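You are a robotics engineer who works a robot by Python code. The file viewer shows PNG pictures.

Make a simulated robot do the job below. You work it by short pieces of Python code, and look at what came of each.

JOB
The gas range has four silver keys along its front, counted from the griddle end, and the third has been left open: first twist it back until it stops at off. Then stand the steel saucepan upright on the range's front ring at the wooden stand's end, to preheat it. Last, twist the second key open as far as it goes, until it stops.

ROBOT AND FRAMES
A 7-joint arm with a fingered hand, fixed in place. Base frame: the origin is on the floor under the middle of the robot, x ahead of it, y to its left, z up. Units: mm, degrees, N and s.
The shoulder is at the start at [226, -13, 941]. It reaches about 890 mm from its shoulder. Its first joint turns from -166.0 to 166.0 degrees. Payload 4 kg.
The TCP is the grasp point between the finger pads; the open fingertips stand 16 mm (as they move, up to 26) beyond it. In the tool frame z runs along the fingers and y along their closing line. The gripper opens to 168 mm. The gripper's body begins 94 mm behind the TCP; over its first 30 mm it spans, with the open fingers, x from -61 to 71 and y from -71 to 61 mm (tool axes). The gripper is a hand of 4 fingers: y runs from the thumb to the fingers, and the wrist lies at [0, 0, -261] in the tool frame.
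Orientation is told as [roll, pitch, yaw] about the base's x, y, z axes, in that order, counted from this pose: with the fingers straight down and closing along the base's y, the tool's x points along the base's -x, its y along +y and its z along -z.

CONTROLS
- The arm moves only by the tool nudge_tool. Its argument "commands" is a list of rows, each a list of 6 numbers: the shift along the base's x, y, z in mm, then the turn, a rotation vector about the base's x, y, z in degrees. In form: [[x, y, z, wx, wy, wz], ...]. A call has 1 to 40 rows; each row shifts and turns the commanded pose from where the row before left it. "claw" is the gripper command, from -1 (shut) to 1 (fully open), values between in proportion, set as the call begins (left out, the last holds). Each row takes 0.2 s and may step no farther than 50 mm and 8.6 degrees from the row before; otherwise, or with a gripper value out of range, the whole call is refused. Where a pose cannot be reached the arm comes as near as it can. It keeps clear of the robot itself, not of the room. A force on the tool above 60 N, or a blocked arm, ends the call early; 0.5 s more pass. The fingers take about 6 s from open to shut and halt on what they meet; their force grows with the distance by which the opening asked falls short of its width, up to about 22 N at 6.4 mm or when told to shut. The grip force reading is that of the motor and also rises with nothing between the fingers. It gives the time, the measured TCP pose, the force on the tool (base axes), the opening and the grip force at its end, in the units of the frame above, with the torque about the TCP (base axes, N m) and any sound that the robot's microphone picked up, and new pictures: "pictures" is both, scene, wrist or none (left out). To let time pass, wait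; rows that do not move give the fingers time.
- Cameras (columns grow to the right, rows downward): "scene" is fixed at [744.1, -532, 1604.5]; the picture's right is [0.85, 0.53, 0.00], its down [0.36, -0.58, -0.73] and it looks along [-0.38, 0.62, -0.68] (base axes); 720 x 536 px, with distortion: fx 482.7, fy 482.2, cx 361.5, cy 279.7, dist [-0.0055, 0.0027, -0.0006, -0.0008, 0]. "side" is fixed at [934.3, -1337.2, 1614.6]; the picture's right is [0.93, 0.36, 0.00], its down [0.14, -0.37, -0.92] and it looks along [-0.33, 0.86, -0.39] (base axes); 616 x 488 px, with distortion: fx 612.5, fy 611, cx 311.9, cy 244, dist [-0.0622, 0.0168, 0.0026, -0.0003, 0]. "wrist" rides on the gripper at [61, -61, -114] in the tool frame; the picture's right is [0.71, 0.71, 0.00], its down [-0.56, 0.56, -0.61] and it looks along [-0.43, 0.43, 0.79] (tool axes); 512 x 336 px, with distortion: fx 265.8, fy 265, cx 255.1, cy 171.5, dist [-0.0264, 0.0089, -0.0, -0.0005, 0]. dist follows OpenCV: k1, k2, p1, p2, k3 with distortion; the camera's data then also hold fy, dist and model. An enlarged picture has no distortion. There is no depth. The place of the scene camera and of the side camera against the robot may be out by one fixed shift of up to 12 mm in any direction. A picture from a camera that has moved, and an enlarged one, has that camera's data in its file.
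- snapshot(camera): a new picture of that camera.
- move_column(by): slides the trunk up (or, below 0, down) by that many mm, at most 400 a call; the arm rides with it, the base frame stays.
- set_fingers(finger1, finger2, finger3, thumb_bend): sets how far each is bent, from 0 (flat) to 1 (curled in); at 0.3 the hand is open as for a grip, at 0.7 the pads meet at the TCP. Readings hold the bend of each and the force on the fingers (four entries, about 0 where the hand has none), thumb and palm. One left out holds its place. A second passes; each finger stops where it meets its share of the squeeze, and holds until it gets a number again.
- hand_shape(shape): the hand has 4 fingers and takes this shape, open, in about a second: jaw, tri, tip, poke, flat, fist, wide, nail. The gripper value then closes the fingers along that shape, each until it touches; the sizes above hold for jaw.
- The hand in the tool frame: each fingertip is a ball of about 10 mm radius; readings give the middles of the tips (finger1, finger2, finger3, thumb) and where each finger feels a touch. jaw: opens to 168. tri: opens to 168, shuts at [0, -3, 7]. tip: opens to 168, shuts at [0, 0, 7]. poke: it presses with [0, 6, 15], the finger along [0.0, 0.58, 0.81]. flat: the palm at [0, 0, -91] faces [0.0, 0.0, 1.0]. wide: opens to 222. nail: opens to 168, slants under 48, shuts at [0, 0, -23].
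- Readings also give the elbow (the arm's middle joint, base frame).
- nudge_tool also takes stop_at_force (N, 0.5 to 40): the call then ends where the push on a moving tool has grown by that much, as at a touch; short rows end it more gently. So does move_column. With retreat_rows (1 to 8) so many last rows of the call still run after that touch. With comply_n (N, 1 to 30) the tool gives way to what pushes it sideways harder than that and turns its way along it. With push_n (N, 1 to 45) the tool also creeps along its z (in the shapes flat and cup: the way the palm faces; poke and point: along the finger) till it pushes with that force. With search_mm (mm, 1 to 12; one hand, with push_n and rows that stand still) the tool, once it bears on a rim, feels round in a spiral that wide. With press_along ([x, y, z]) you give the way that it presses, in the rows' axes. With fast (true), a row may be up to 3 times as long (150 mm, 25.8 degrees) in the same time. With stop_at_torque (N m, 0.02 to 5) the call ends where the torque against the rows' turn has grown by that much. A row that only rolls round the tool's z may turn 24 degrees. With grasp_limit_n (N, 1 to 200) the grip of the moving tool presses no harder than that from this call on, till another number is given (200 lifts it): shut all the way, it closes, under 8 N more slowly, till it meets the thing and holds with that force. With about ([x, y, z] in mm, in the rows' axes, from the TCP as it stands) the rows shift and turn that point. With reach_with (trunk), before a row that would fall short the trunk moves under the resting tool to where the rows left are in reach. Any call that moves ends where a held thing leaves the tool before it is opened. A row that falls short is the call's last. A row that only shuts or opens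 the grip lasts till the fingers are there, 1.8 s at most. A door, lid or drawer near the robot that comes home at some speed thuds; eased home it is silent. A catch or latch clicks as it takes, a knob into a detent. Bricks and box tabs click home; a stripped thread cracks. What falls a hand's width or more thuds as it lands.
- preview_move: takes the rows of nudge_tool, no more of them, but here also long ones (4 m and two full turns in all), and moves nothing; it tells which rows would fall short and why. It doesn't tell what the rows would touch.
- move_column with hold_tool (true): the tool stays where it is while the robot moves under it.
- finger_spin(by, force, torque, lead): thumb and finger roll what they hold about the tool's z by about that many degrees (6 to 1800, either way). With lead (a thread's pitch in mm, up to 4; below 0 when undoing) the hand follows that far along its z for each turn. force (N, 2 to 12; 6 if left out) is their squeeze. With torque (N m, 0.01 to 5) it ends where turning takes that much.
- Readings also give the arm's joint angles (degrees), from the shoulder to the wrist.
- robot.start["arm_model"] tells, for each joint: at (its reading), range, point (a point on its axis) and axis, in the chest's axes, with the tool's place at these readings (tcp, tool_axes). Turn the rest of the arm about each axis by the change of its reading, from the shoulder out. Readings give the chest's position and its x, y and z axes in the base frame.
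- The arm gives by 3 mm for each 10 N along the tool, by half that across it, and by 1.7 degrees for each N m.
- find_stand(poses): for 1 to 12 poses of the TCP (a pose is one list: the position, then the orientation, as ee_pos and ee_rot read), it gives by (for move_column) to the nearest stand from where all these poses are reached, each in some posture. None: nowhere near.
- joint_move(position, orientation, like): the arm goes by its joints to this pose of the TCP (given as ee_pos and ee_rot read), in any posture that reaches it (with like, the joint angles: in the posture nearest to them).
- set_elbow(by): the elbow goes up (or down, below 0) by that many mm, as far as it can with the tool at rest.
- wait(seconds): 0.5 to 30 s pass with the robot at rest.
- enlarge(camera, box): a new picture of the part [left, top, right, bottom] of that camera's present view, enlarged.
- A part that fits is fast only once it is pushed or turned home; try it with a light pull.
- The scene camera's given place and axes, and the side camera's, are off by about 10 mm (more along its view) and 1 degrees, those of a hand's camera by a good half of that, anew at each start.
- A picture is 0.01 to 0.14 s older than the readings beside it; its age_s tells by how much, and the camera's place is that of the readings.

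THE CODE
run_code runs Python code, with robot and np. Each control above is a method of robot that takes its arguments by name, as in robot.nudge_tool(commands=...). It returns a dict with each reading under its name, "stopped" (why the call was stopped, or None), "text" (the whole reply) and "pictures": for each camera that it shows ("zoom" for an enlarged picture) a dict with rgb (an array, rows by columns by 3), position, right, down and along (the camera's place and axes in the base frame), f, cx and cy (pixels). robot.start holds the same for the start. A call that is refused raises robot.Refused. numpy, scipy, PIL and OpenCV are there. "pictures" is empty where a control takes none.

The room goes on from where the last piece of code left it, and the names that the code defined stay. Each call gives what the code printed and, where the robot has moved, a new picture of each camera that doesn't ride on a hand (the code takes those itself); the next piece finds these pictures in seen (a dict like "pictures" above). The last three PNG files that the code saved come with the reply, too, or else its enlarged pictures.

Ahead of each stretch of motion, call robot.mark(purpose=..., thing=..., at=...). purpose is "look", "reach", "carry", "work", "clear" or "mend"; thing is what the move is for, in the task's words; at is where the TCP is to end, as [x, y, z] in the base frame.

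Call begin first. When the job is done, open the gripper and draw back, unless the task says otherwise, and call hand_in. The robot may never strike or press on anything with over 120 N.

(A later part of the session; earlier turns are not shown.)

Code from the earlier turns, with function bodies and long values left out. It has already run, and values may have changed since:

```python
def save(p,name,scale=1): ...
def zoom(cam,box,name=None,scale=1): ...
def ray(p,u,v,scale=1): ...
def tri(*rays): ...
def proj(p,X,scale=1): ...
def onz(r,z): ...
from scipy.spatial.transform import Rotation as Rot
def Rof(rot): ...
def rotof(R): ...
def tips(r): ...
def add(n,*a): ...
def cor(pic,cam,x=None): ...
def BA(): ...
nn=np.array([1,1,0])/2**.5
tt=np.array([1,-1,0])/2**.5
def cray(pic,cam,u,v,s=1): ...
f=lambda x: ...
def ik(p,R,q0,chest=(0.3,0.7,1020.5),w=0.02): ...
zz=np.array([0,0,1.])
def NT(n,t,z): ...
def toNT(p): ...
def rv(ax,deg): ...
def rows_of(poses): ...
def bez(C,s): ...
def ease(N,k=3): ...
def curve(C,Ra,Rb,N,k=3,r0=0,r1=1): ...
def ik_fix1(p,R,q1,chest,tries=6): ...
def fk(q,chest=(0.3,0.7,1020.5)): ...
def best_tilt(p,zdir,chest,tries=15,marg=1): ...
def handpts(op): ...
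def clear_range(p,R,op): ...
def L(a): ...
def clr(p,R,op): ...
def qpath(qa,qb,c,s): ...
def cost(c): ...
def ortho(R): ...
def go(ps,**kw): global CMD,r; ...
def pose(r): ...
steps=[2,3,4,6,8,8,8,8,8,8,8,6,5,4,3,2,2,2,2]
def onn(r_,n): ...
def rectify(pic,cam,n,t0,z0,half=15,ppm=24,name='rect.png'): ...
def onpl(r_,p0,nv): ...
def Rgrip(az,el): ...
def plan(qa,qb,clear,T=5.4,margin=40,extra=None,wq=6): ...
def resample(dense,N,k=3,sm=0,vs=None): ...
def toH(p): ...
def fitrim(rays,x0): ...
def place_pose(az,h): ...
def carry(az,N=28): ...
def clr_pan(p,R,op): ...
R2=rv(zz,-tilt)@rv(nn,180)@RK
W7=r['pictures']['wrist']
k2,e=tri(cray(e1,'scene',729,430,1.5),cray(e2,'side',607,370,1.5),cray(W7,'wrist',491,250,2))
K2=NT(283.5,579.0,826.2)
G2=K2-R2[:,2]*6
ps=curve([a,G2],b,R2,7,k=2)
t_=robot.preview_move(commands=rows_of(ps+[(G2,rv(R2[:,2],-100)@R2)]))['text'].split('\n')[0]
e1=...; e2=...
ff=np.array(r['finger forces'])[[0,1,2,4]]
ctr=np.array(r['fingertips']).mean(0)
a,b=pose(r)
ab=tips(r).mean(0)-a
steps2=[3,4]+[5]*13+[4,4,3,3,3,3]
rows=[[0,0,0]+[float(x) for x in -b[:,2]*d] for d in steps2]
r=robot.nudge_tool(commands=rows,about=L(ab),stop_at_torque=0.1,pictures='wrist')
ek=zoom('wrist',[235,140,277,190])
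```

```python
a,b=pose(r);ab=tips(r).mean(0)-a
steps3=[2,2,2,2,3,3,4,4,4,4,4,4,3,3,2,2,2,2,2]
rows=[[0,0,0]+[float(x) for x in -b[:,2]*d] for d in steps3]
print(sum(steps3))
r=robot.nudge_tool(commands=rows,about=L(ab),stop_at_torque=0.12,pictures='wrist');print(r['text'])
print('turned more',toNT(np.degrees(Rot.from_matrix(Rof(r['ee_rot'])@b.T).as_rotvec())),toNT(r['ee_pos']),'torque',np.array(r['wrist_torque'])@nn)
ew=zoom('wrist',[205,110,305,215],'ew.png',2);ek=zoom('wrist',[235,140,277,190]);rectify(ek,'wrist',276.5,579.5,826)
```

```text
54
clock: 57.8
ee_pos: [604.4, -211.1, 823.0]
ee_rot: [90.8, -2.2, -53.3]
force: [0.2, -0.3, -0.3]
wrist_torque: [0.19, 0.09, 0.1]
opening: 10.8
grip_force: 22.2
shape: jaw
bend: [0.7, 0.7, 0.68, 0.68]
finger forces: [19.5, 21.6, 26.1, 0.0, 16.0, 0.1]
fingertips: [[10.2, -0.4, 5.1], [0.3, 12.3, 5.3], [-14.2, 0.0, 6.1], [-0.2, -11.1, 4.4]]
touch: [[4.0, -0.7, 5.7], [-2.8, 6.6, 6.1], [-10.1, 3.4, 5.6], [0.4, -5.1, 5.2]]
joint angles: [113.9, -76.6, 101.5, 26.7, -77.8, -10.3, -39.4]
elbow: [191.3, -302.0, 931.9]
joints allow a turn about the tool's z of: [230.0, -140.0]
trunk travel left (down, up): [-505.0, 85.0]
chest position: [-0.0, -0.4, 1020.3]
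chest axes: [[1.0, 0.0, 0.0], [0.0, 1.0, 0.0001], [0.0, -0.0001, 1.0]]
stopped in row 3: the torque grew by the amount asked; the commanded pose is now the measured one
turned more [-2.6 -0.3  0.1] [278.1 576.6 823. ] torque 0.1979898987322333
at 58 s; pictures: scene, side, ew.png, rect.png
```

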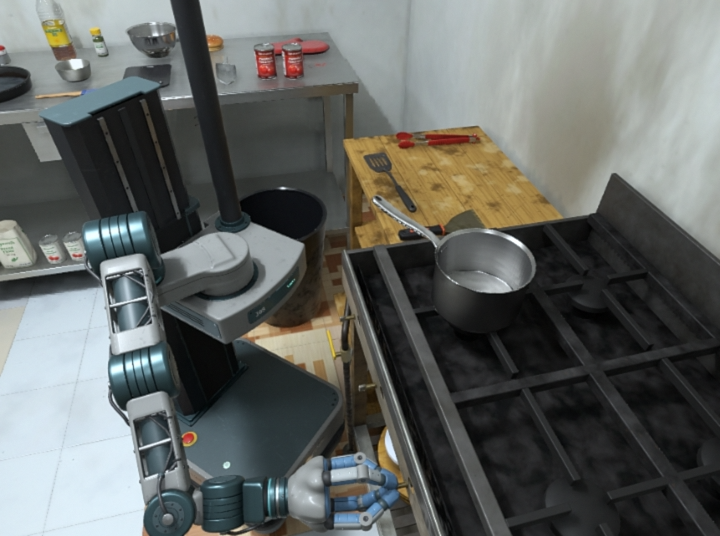

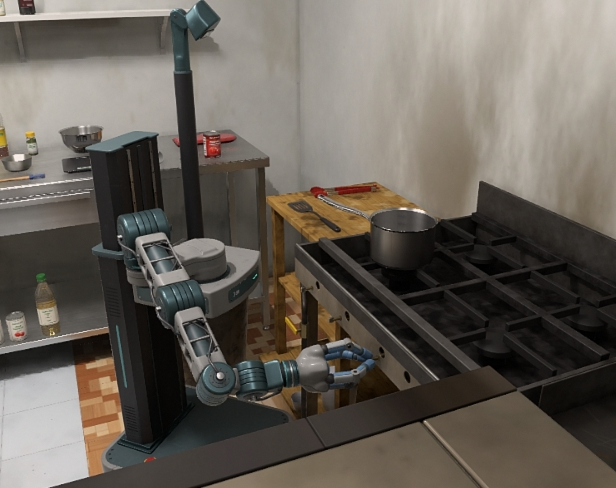

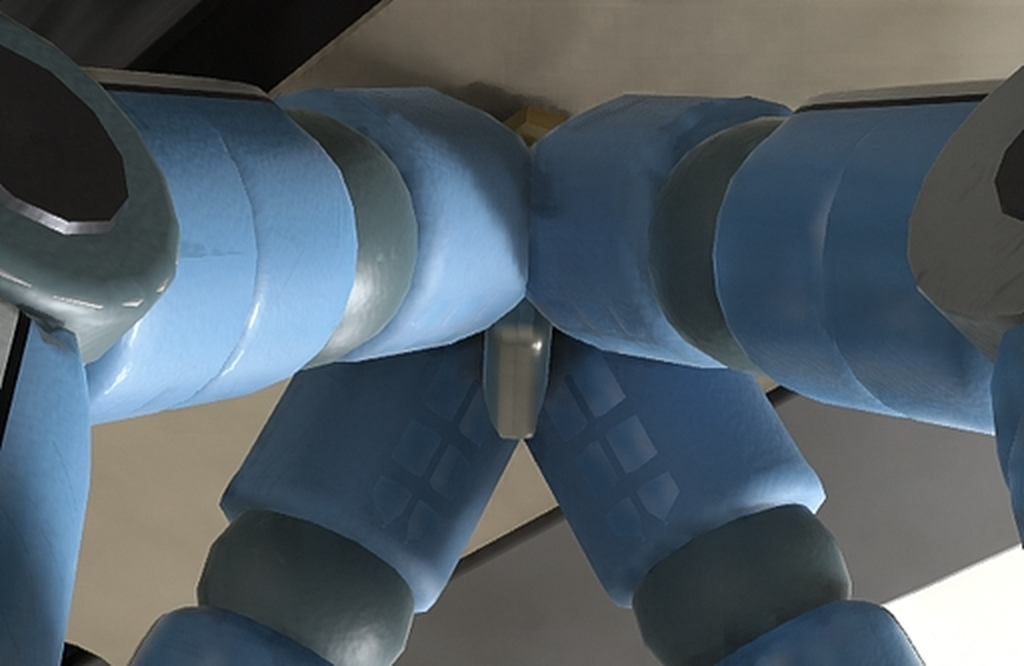

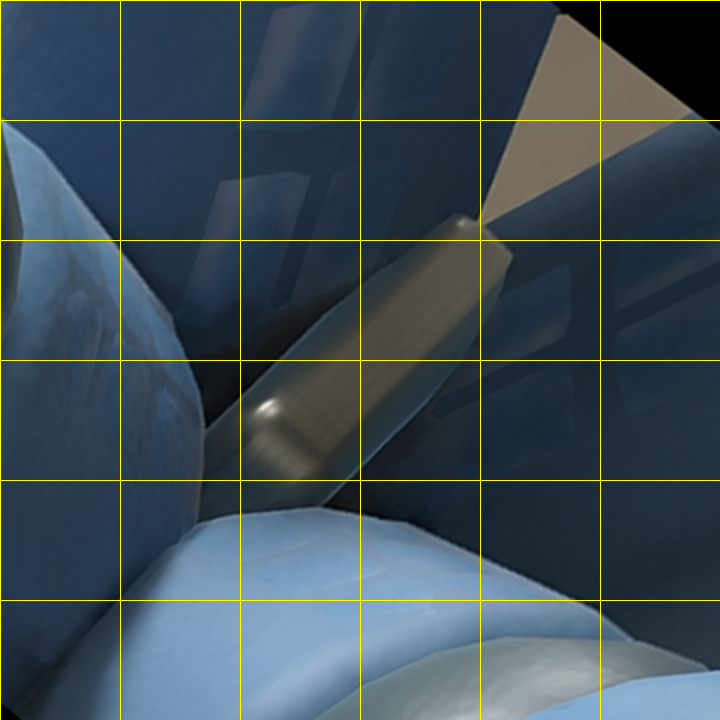

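```python
a,b=pose(r);ab=tips(r).mean(0)-a
rows=[[0,0,0]+[float(x) for x in -b[:,2]*d] for d in [2,2,2,2]]
r=robot.nudge_tool(commands=rows,about=L(ab),stop_at_torque=0.2,pictures='wrist');print(r['text'])
print('turned more',toNT(np.degrees(Rot.from_matrix(Rof(r['ee_rot'])@b.T).as_rotvec())),toNT(r['ee_pos']),'torque',np.array(r['wrist_torque'])@nn)
ew=zoom('wrist',[205,110,305,215],'ew.png',2);ek=zoom('wrist',[235,140,277,190]);rectify(ek,'wrist',276.5,579.5,826)
```

```text
clock: 59.1
ee_pos: [604.6, -211.3, 821.7]
ee_rot: [90.6, -9.9, -53.1]
force: [2.1, -1.6, 0.5]
wrist_torque: [0.21, 0.1, 0.09]
opening: 9.4
grip_force: 22.5
shape: jaw
bend: [0.7, 0.69, 0.68, 0.68]
finger forces: [17.8, 24.7, 26.7, 0.1, 12.2, 0.1]
fingertips: [[11.1, -0.2, 5.9], [0.0, 13.5, 5.4], [-14.2, 0.0, 6.1], [0.3, -9.9, 4.8]]
touch: [[5.2, 0.6, 6.7], [-0.8, 7.5, 7.0], [-11.0, 5.1, 4.7], [1.3, -2.5, 4.3]]
joint angles: [113.8, -76.4, 102.7, 24.1, -77.7, -9.8, -45.9]
elbow: [191.2, -303.5, 925.1]
joints allow a turn about the tool's z of: [240.0, -130.0]
trunk travel left (down, up): [-505.0, 85.0]
chest position: [0.4, -1.0, 1020.3]
chest axes: [[1.0, -0.0001, -0.0005], [0.0001, 1.0, 0.0005], [0.0005, -0.0005, 1.0]]
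turned more [-7.6 -1.3  0.2] [278.1 576.9 821.7] torque 0.2192031021678297
at 59 s; pictures: scene, side, ew.png, rect.png
```

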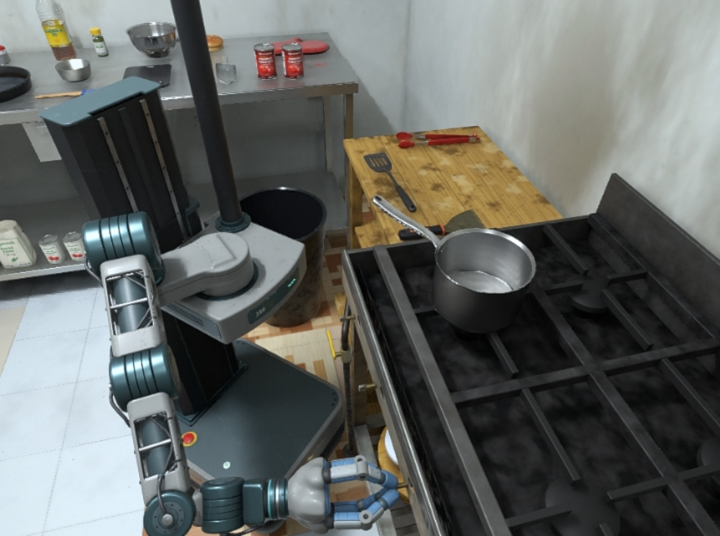

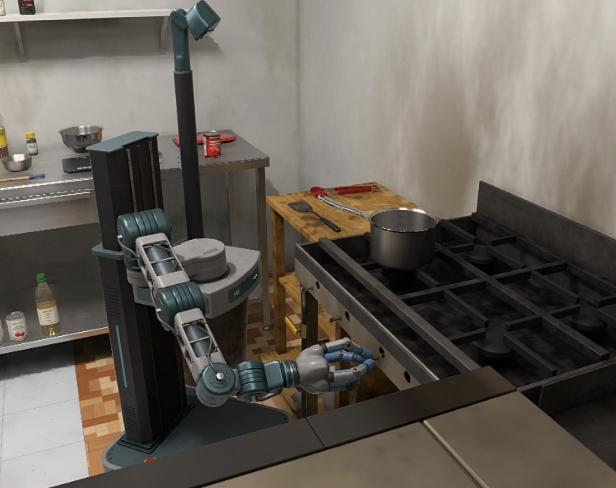

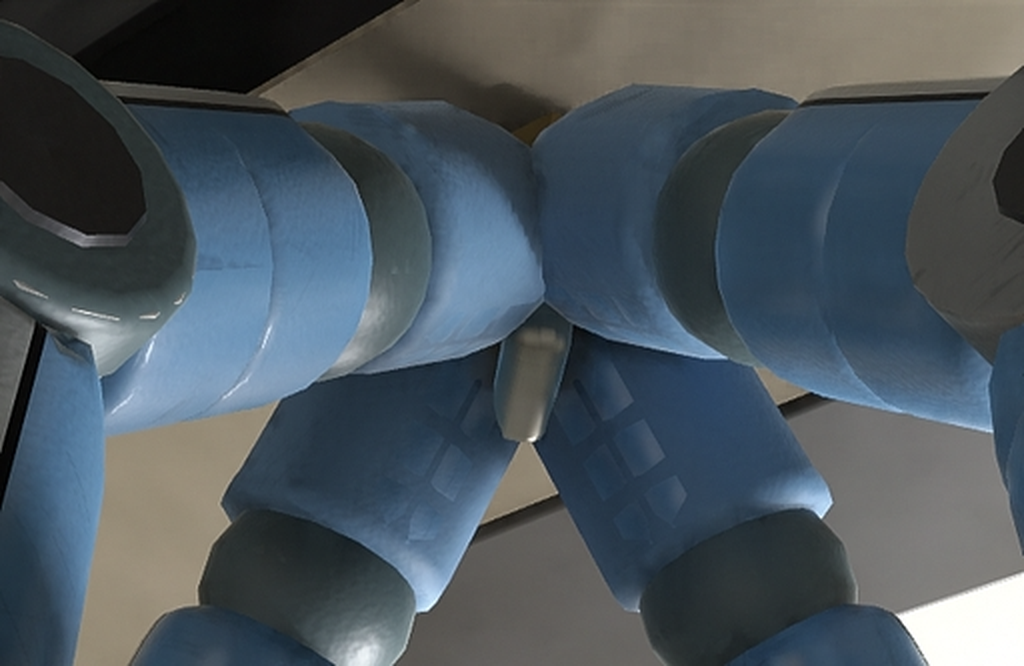

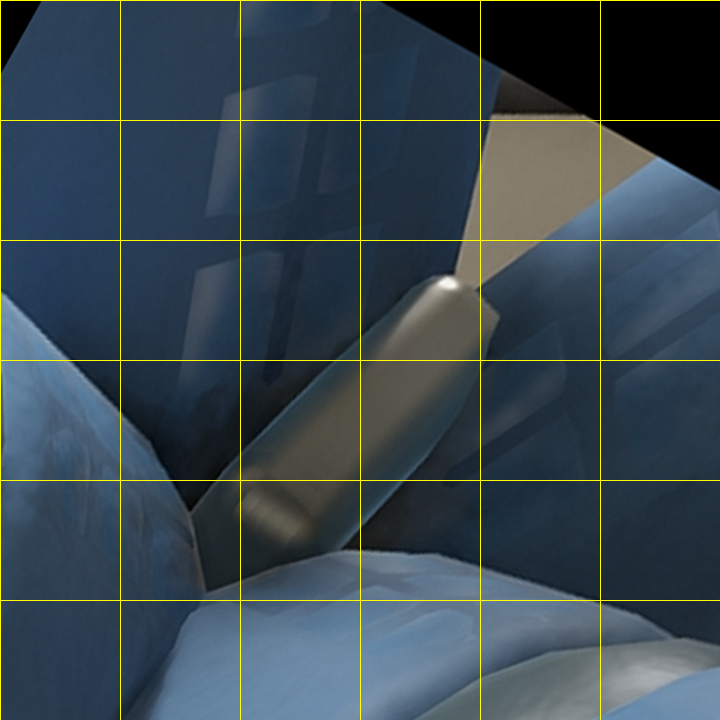

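```python
a,b=pose(r);END=a-nn*95-tt*30+zz*10;RE=rv(zz,-12)@b
robot.mark(purpose='clear',thing='second key',at=L(END))
r=robot.nudge_tool(commands=[[0]*6],claw=-0.65);print(r['opening'],r['finger forces'],r['force'])
ek=zoom('wrist',[235,140,277,190]);rectify(ek,'wrist',276.5,579.5,826)
a,b=pose(r);ps=curve([a,a-nn*55,END],b,RE,12,k=3)
t_=robot.preview_move(commands=rows_of(ps))['text'].split('\n')[0];print(t_)
if t_.startswith('every') and max(r['finger forces'])<1:
    go(ps,claw=0.3)
v1=zoom('scene',[320,295,440,515],'v1.png',1.6);v2=zoom('side',[290,180,470,390],'v2.png',1.8)
```

```text
29.2 [0.0, 0.0, 0.0, 0.1, 0.0, 0.1] [0.2, 0.7, 0.1]
every row is in reach
clock: 63.9
ee_pos: [515.1, -256.8, 832.1]
ee_rot: [90.6, -10.3, -65.3]
force: [-0.2, 0.1, -0.4]
wrist_torque: [-0.01, 0.02, -0.01]
opening: 109.0
grip_force: 0.1
shape: jaw
bend: [0.44, 0.44, 0.44, 0.44]
finger forces: [0.0, 0.1, 0.0, 0.0, 0.0, 0.1]
fingertips: [[64.1, 0.4, 6.6], [0.3, 64.0, 7.6], [-64.1, -0.3, 6.4], [0.1, -63.8, 5.5]]
joint angles: [128.7, -81.8, 83.0, 71.2, -82.3, -16.7, -73.5]
elbow: [139.0, -324.2, 1016.2]
joints allow a turn about the tool's z of: [250.0, 0.0]
trunk travel left (down, up): [-505.0, 85.0]
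chest position: [0.3, -0.5, 1018.8]
chest axes: [[1.0, 0.0, 0.0], [0.0, 1.0, 0.0002], [0.0, -0.0002, 1.0]]
NT [182.6 545.8 832.1]
at 64 s; pictures: scene, side, rect.png, v1.png, v2.png
```

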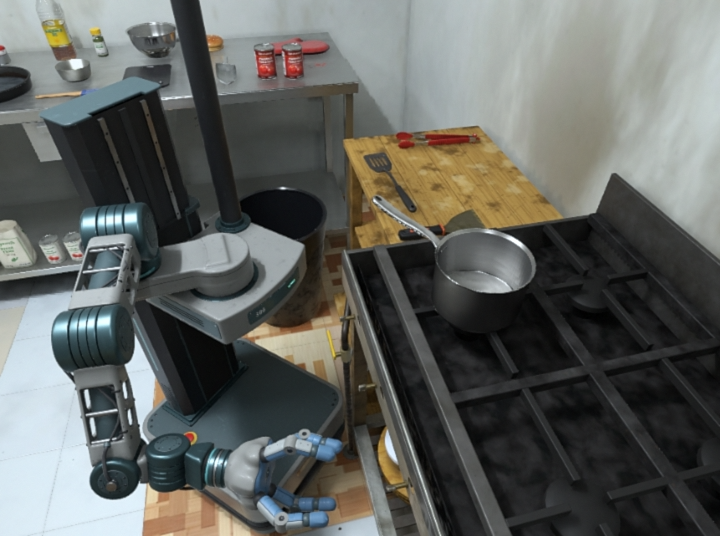

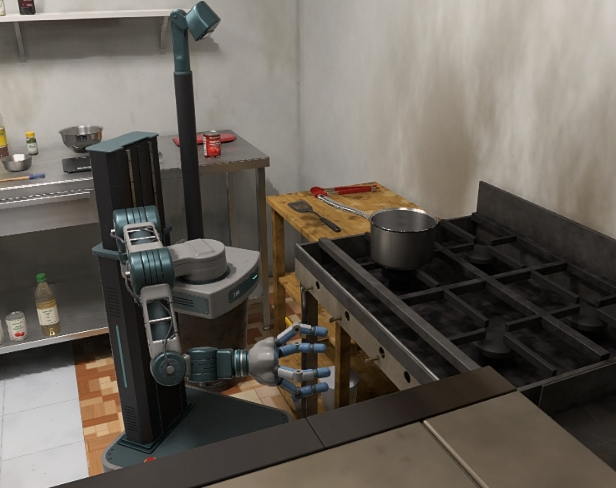

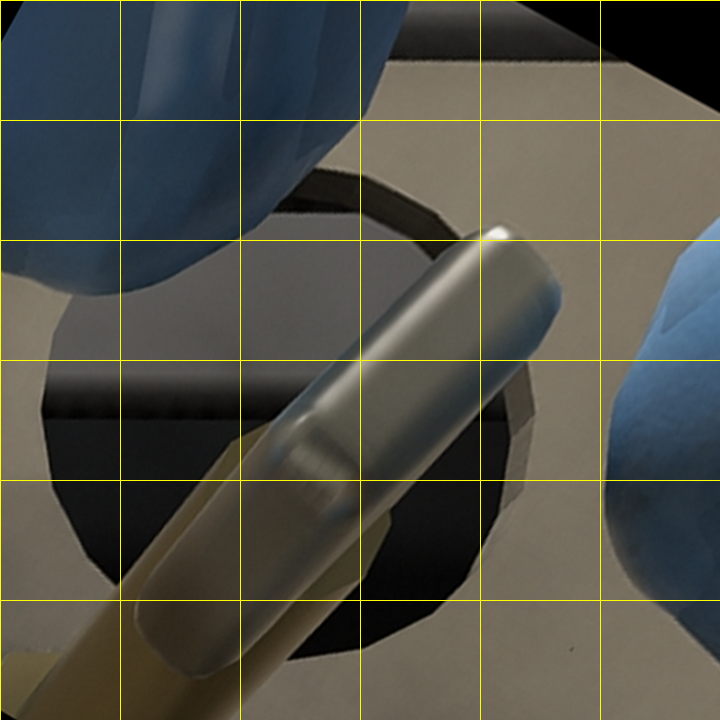

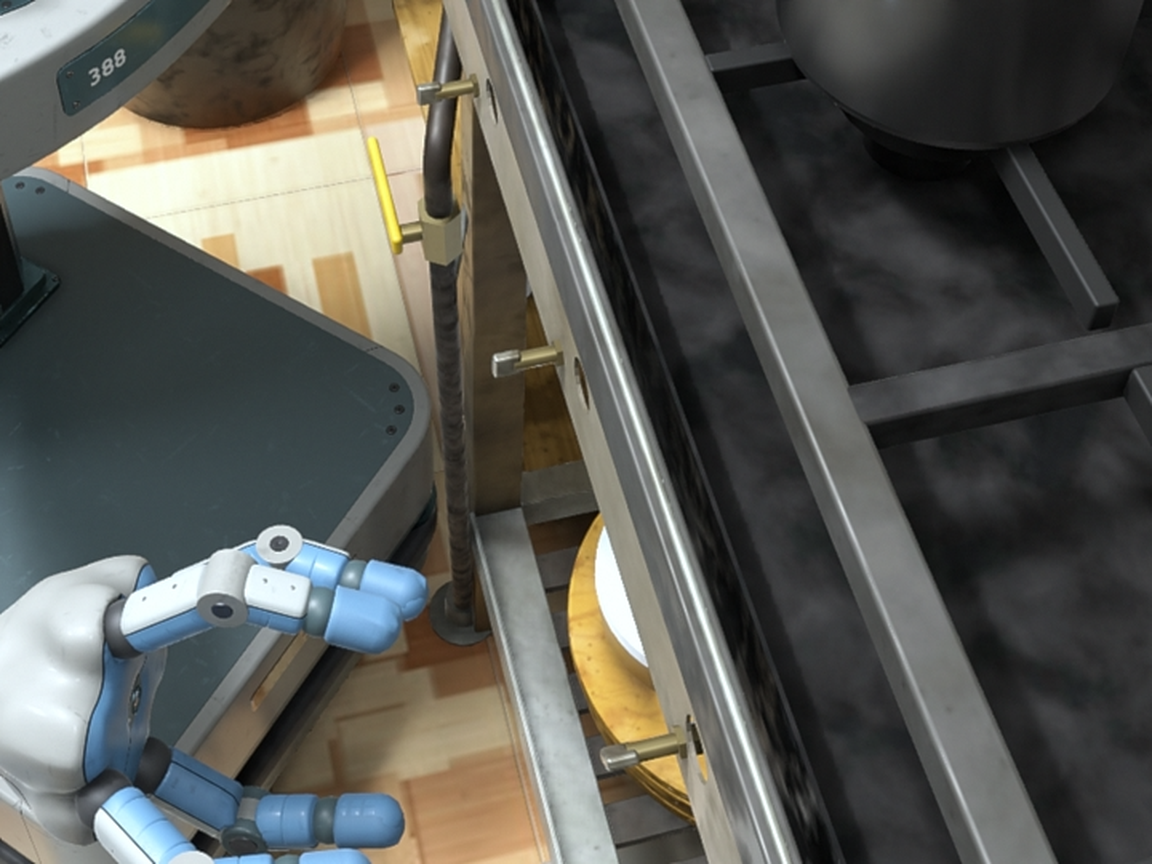

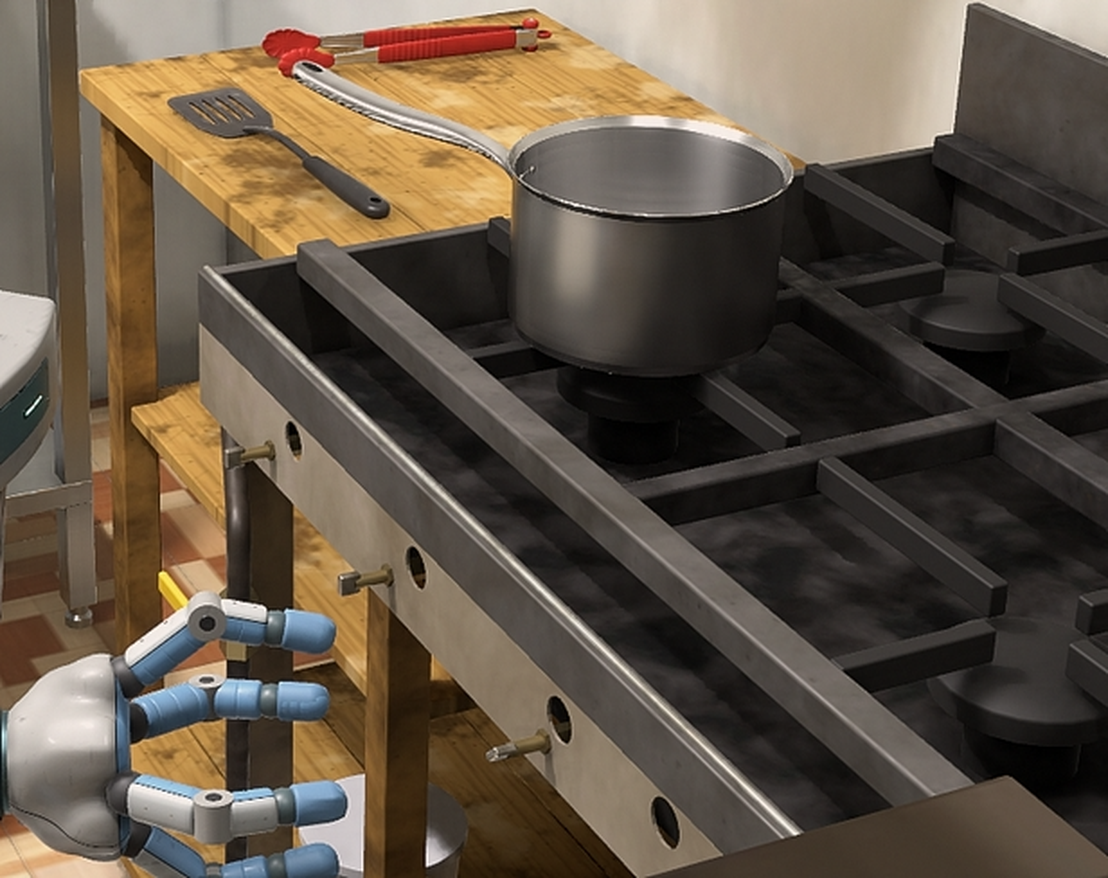

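Request:
hand_in()

```text
Handed in.
```

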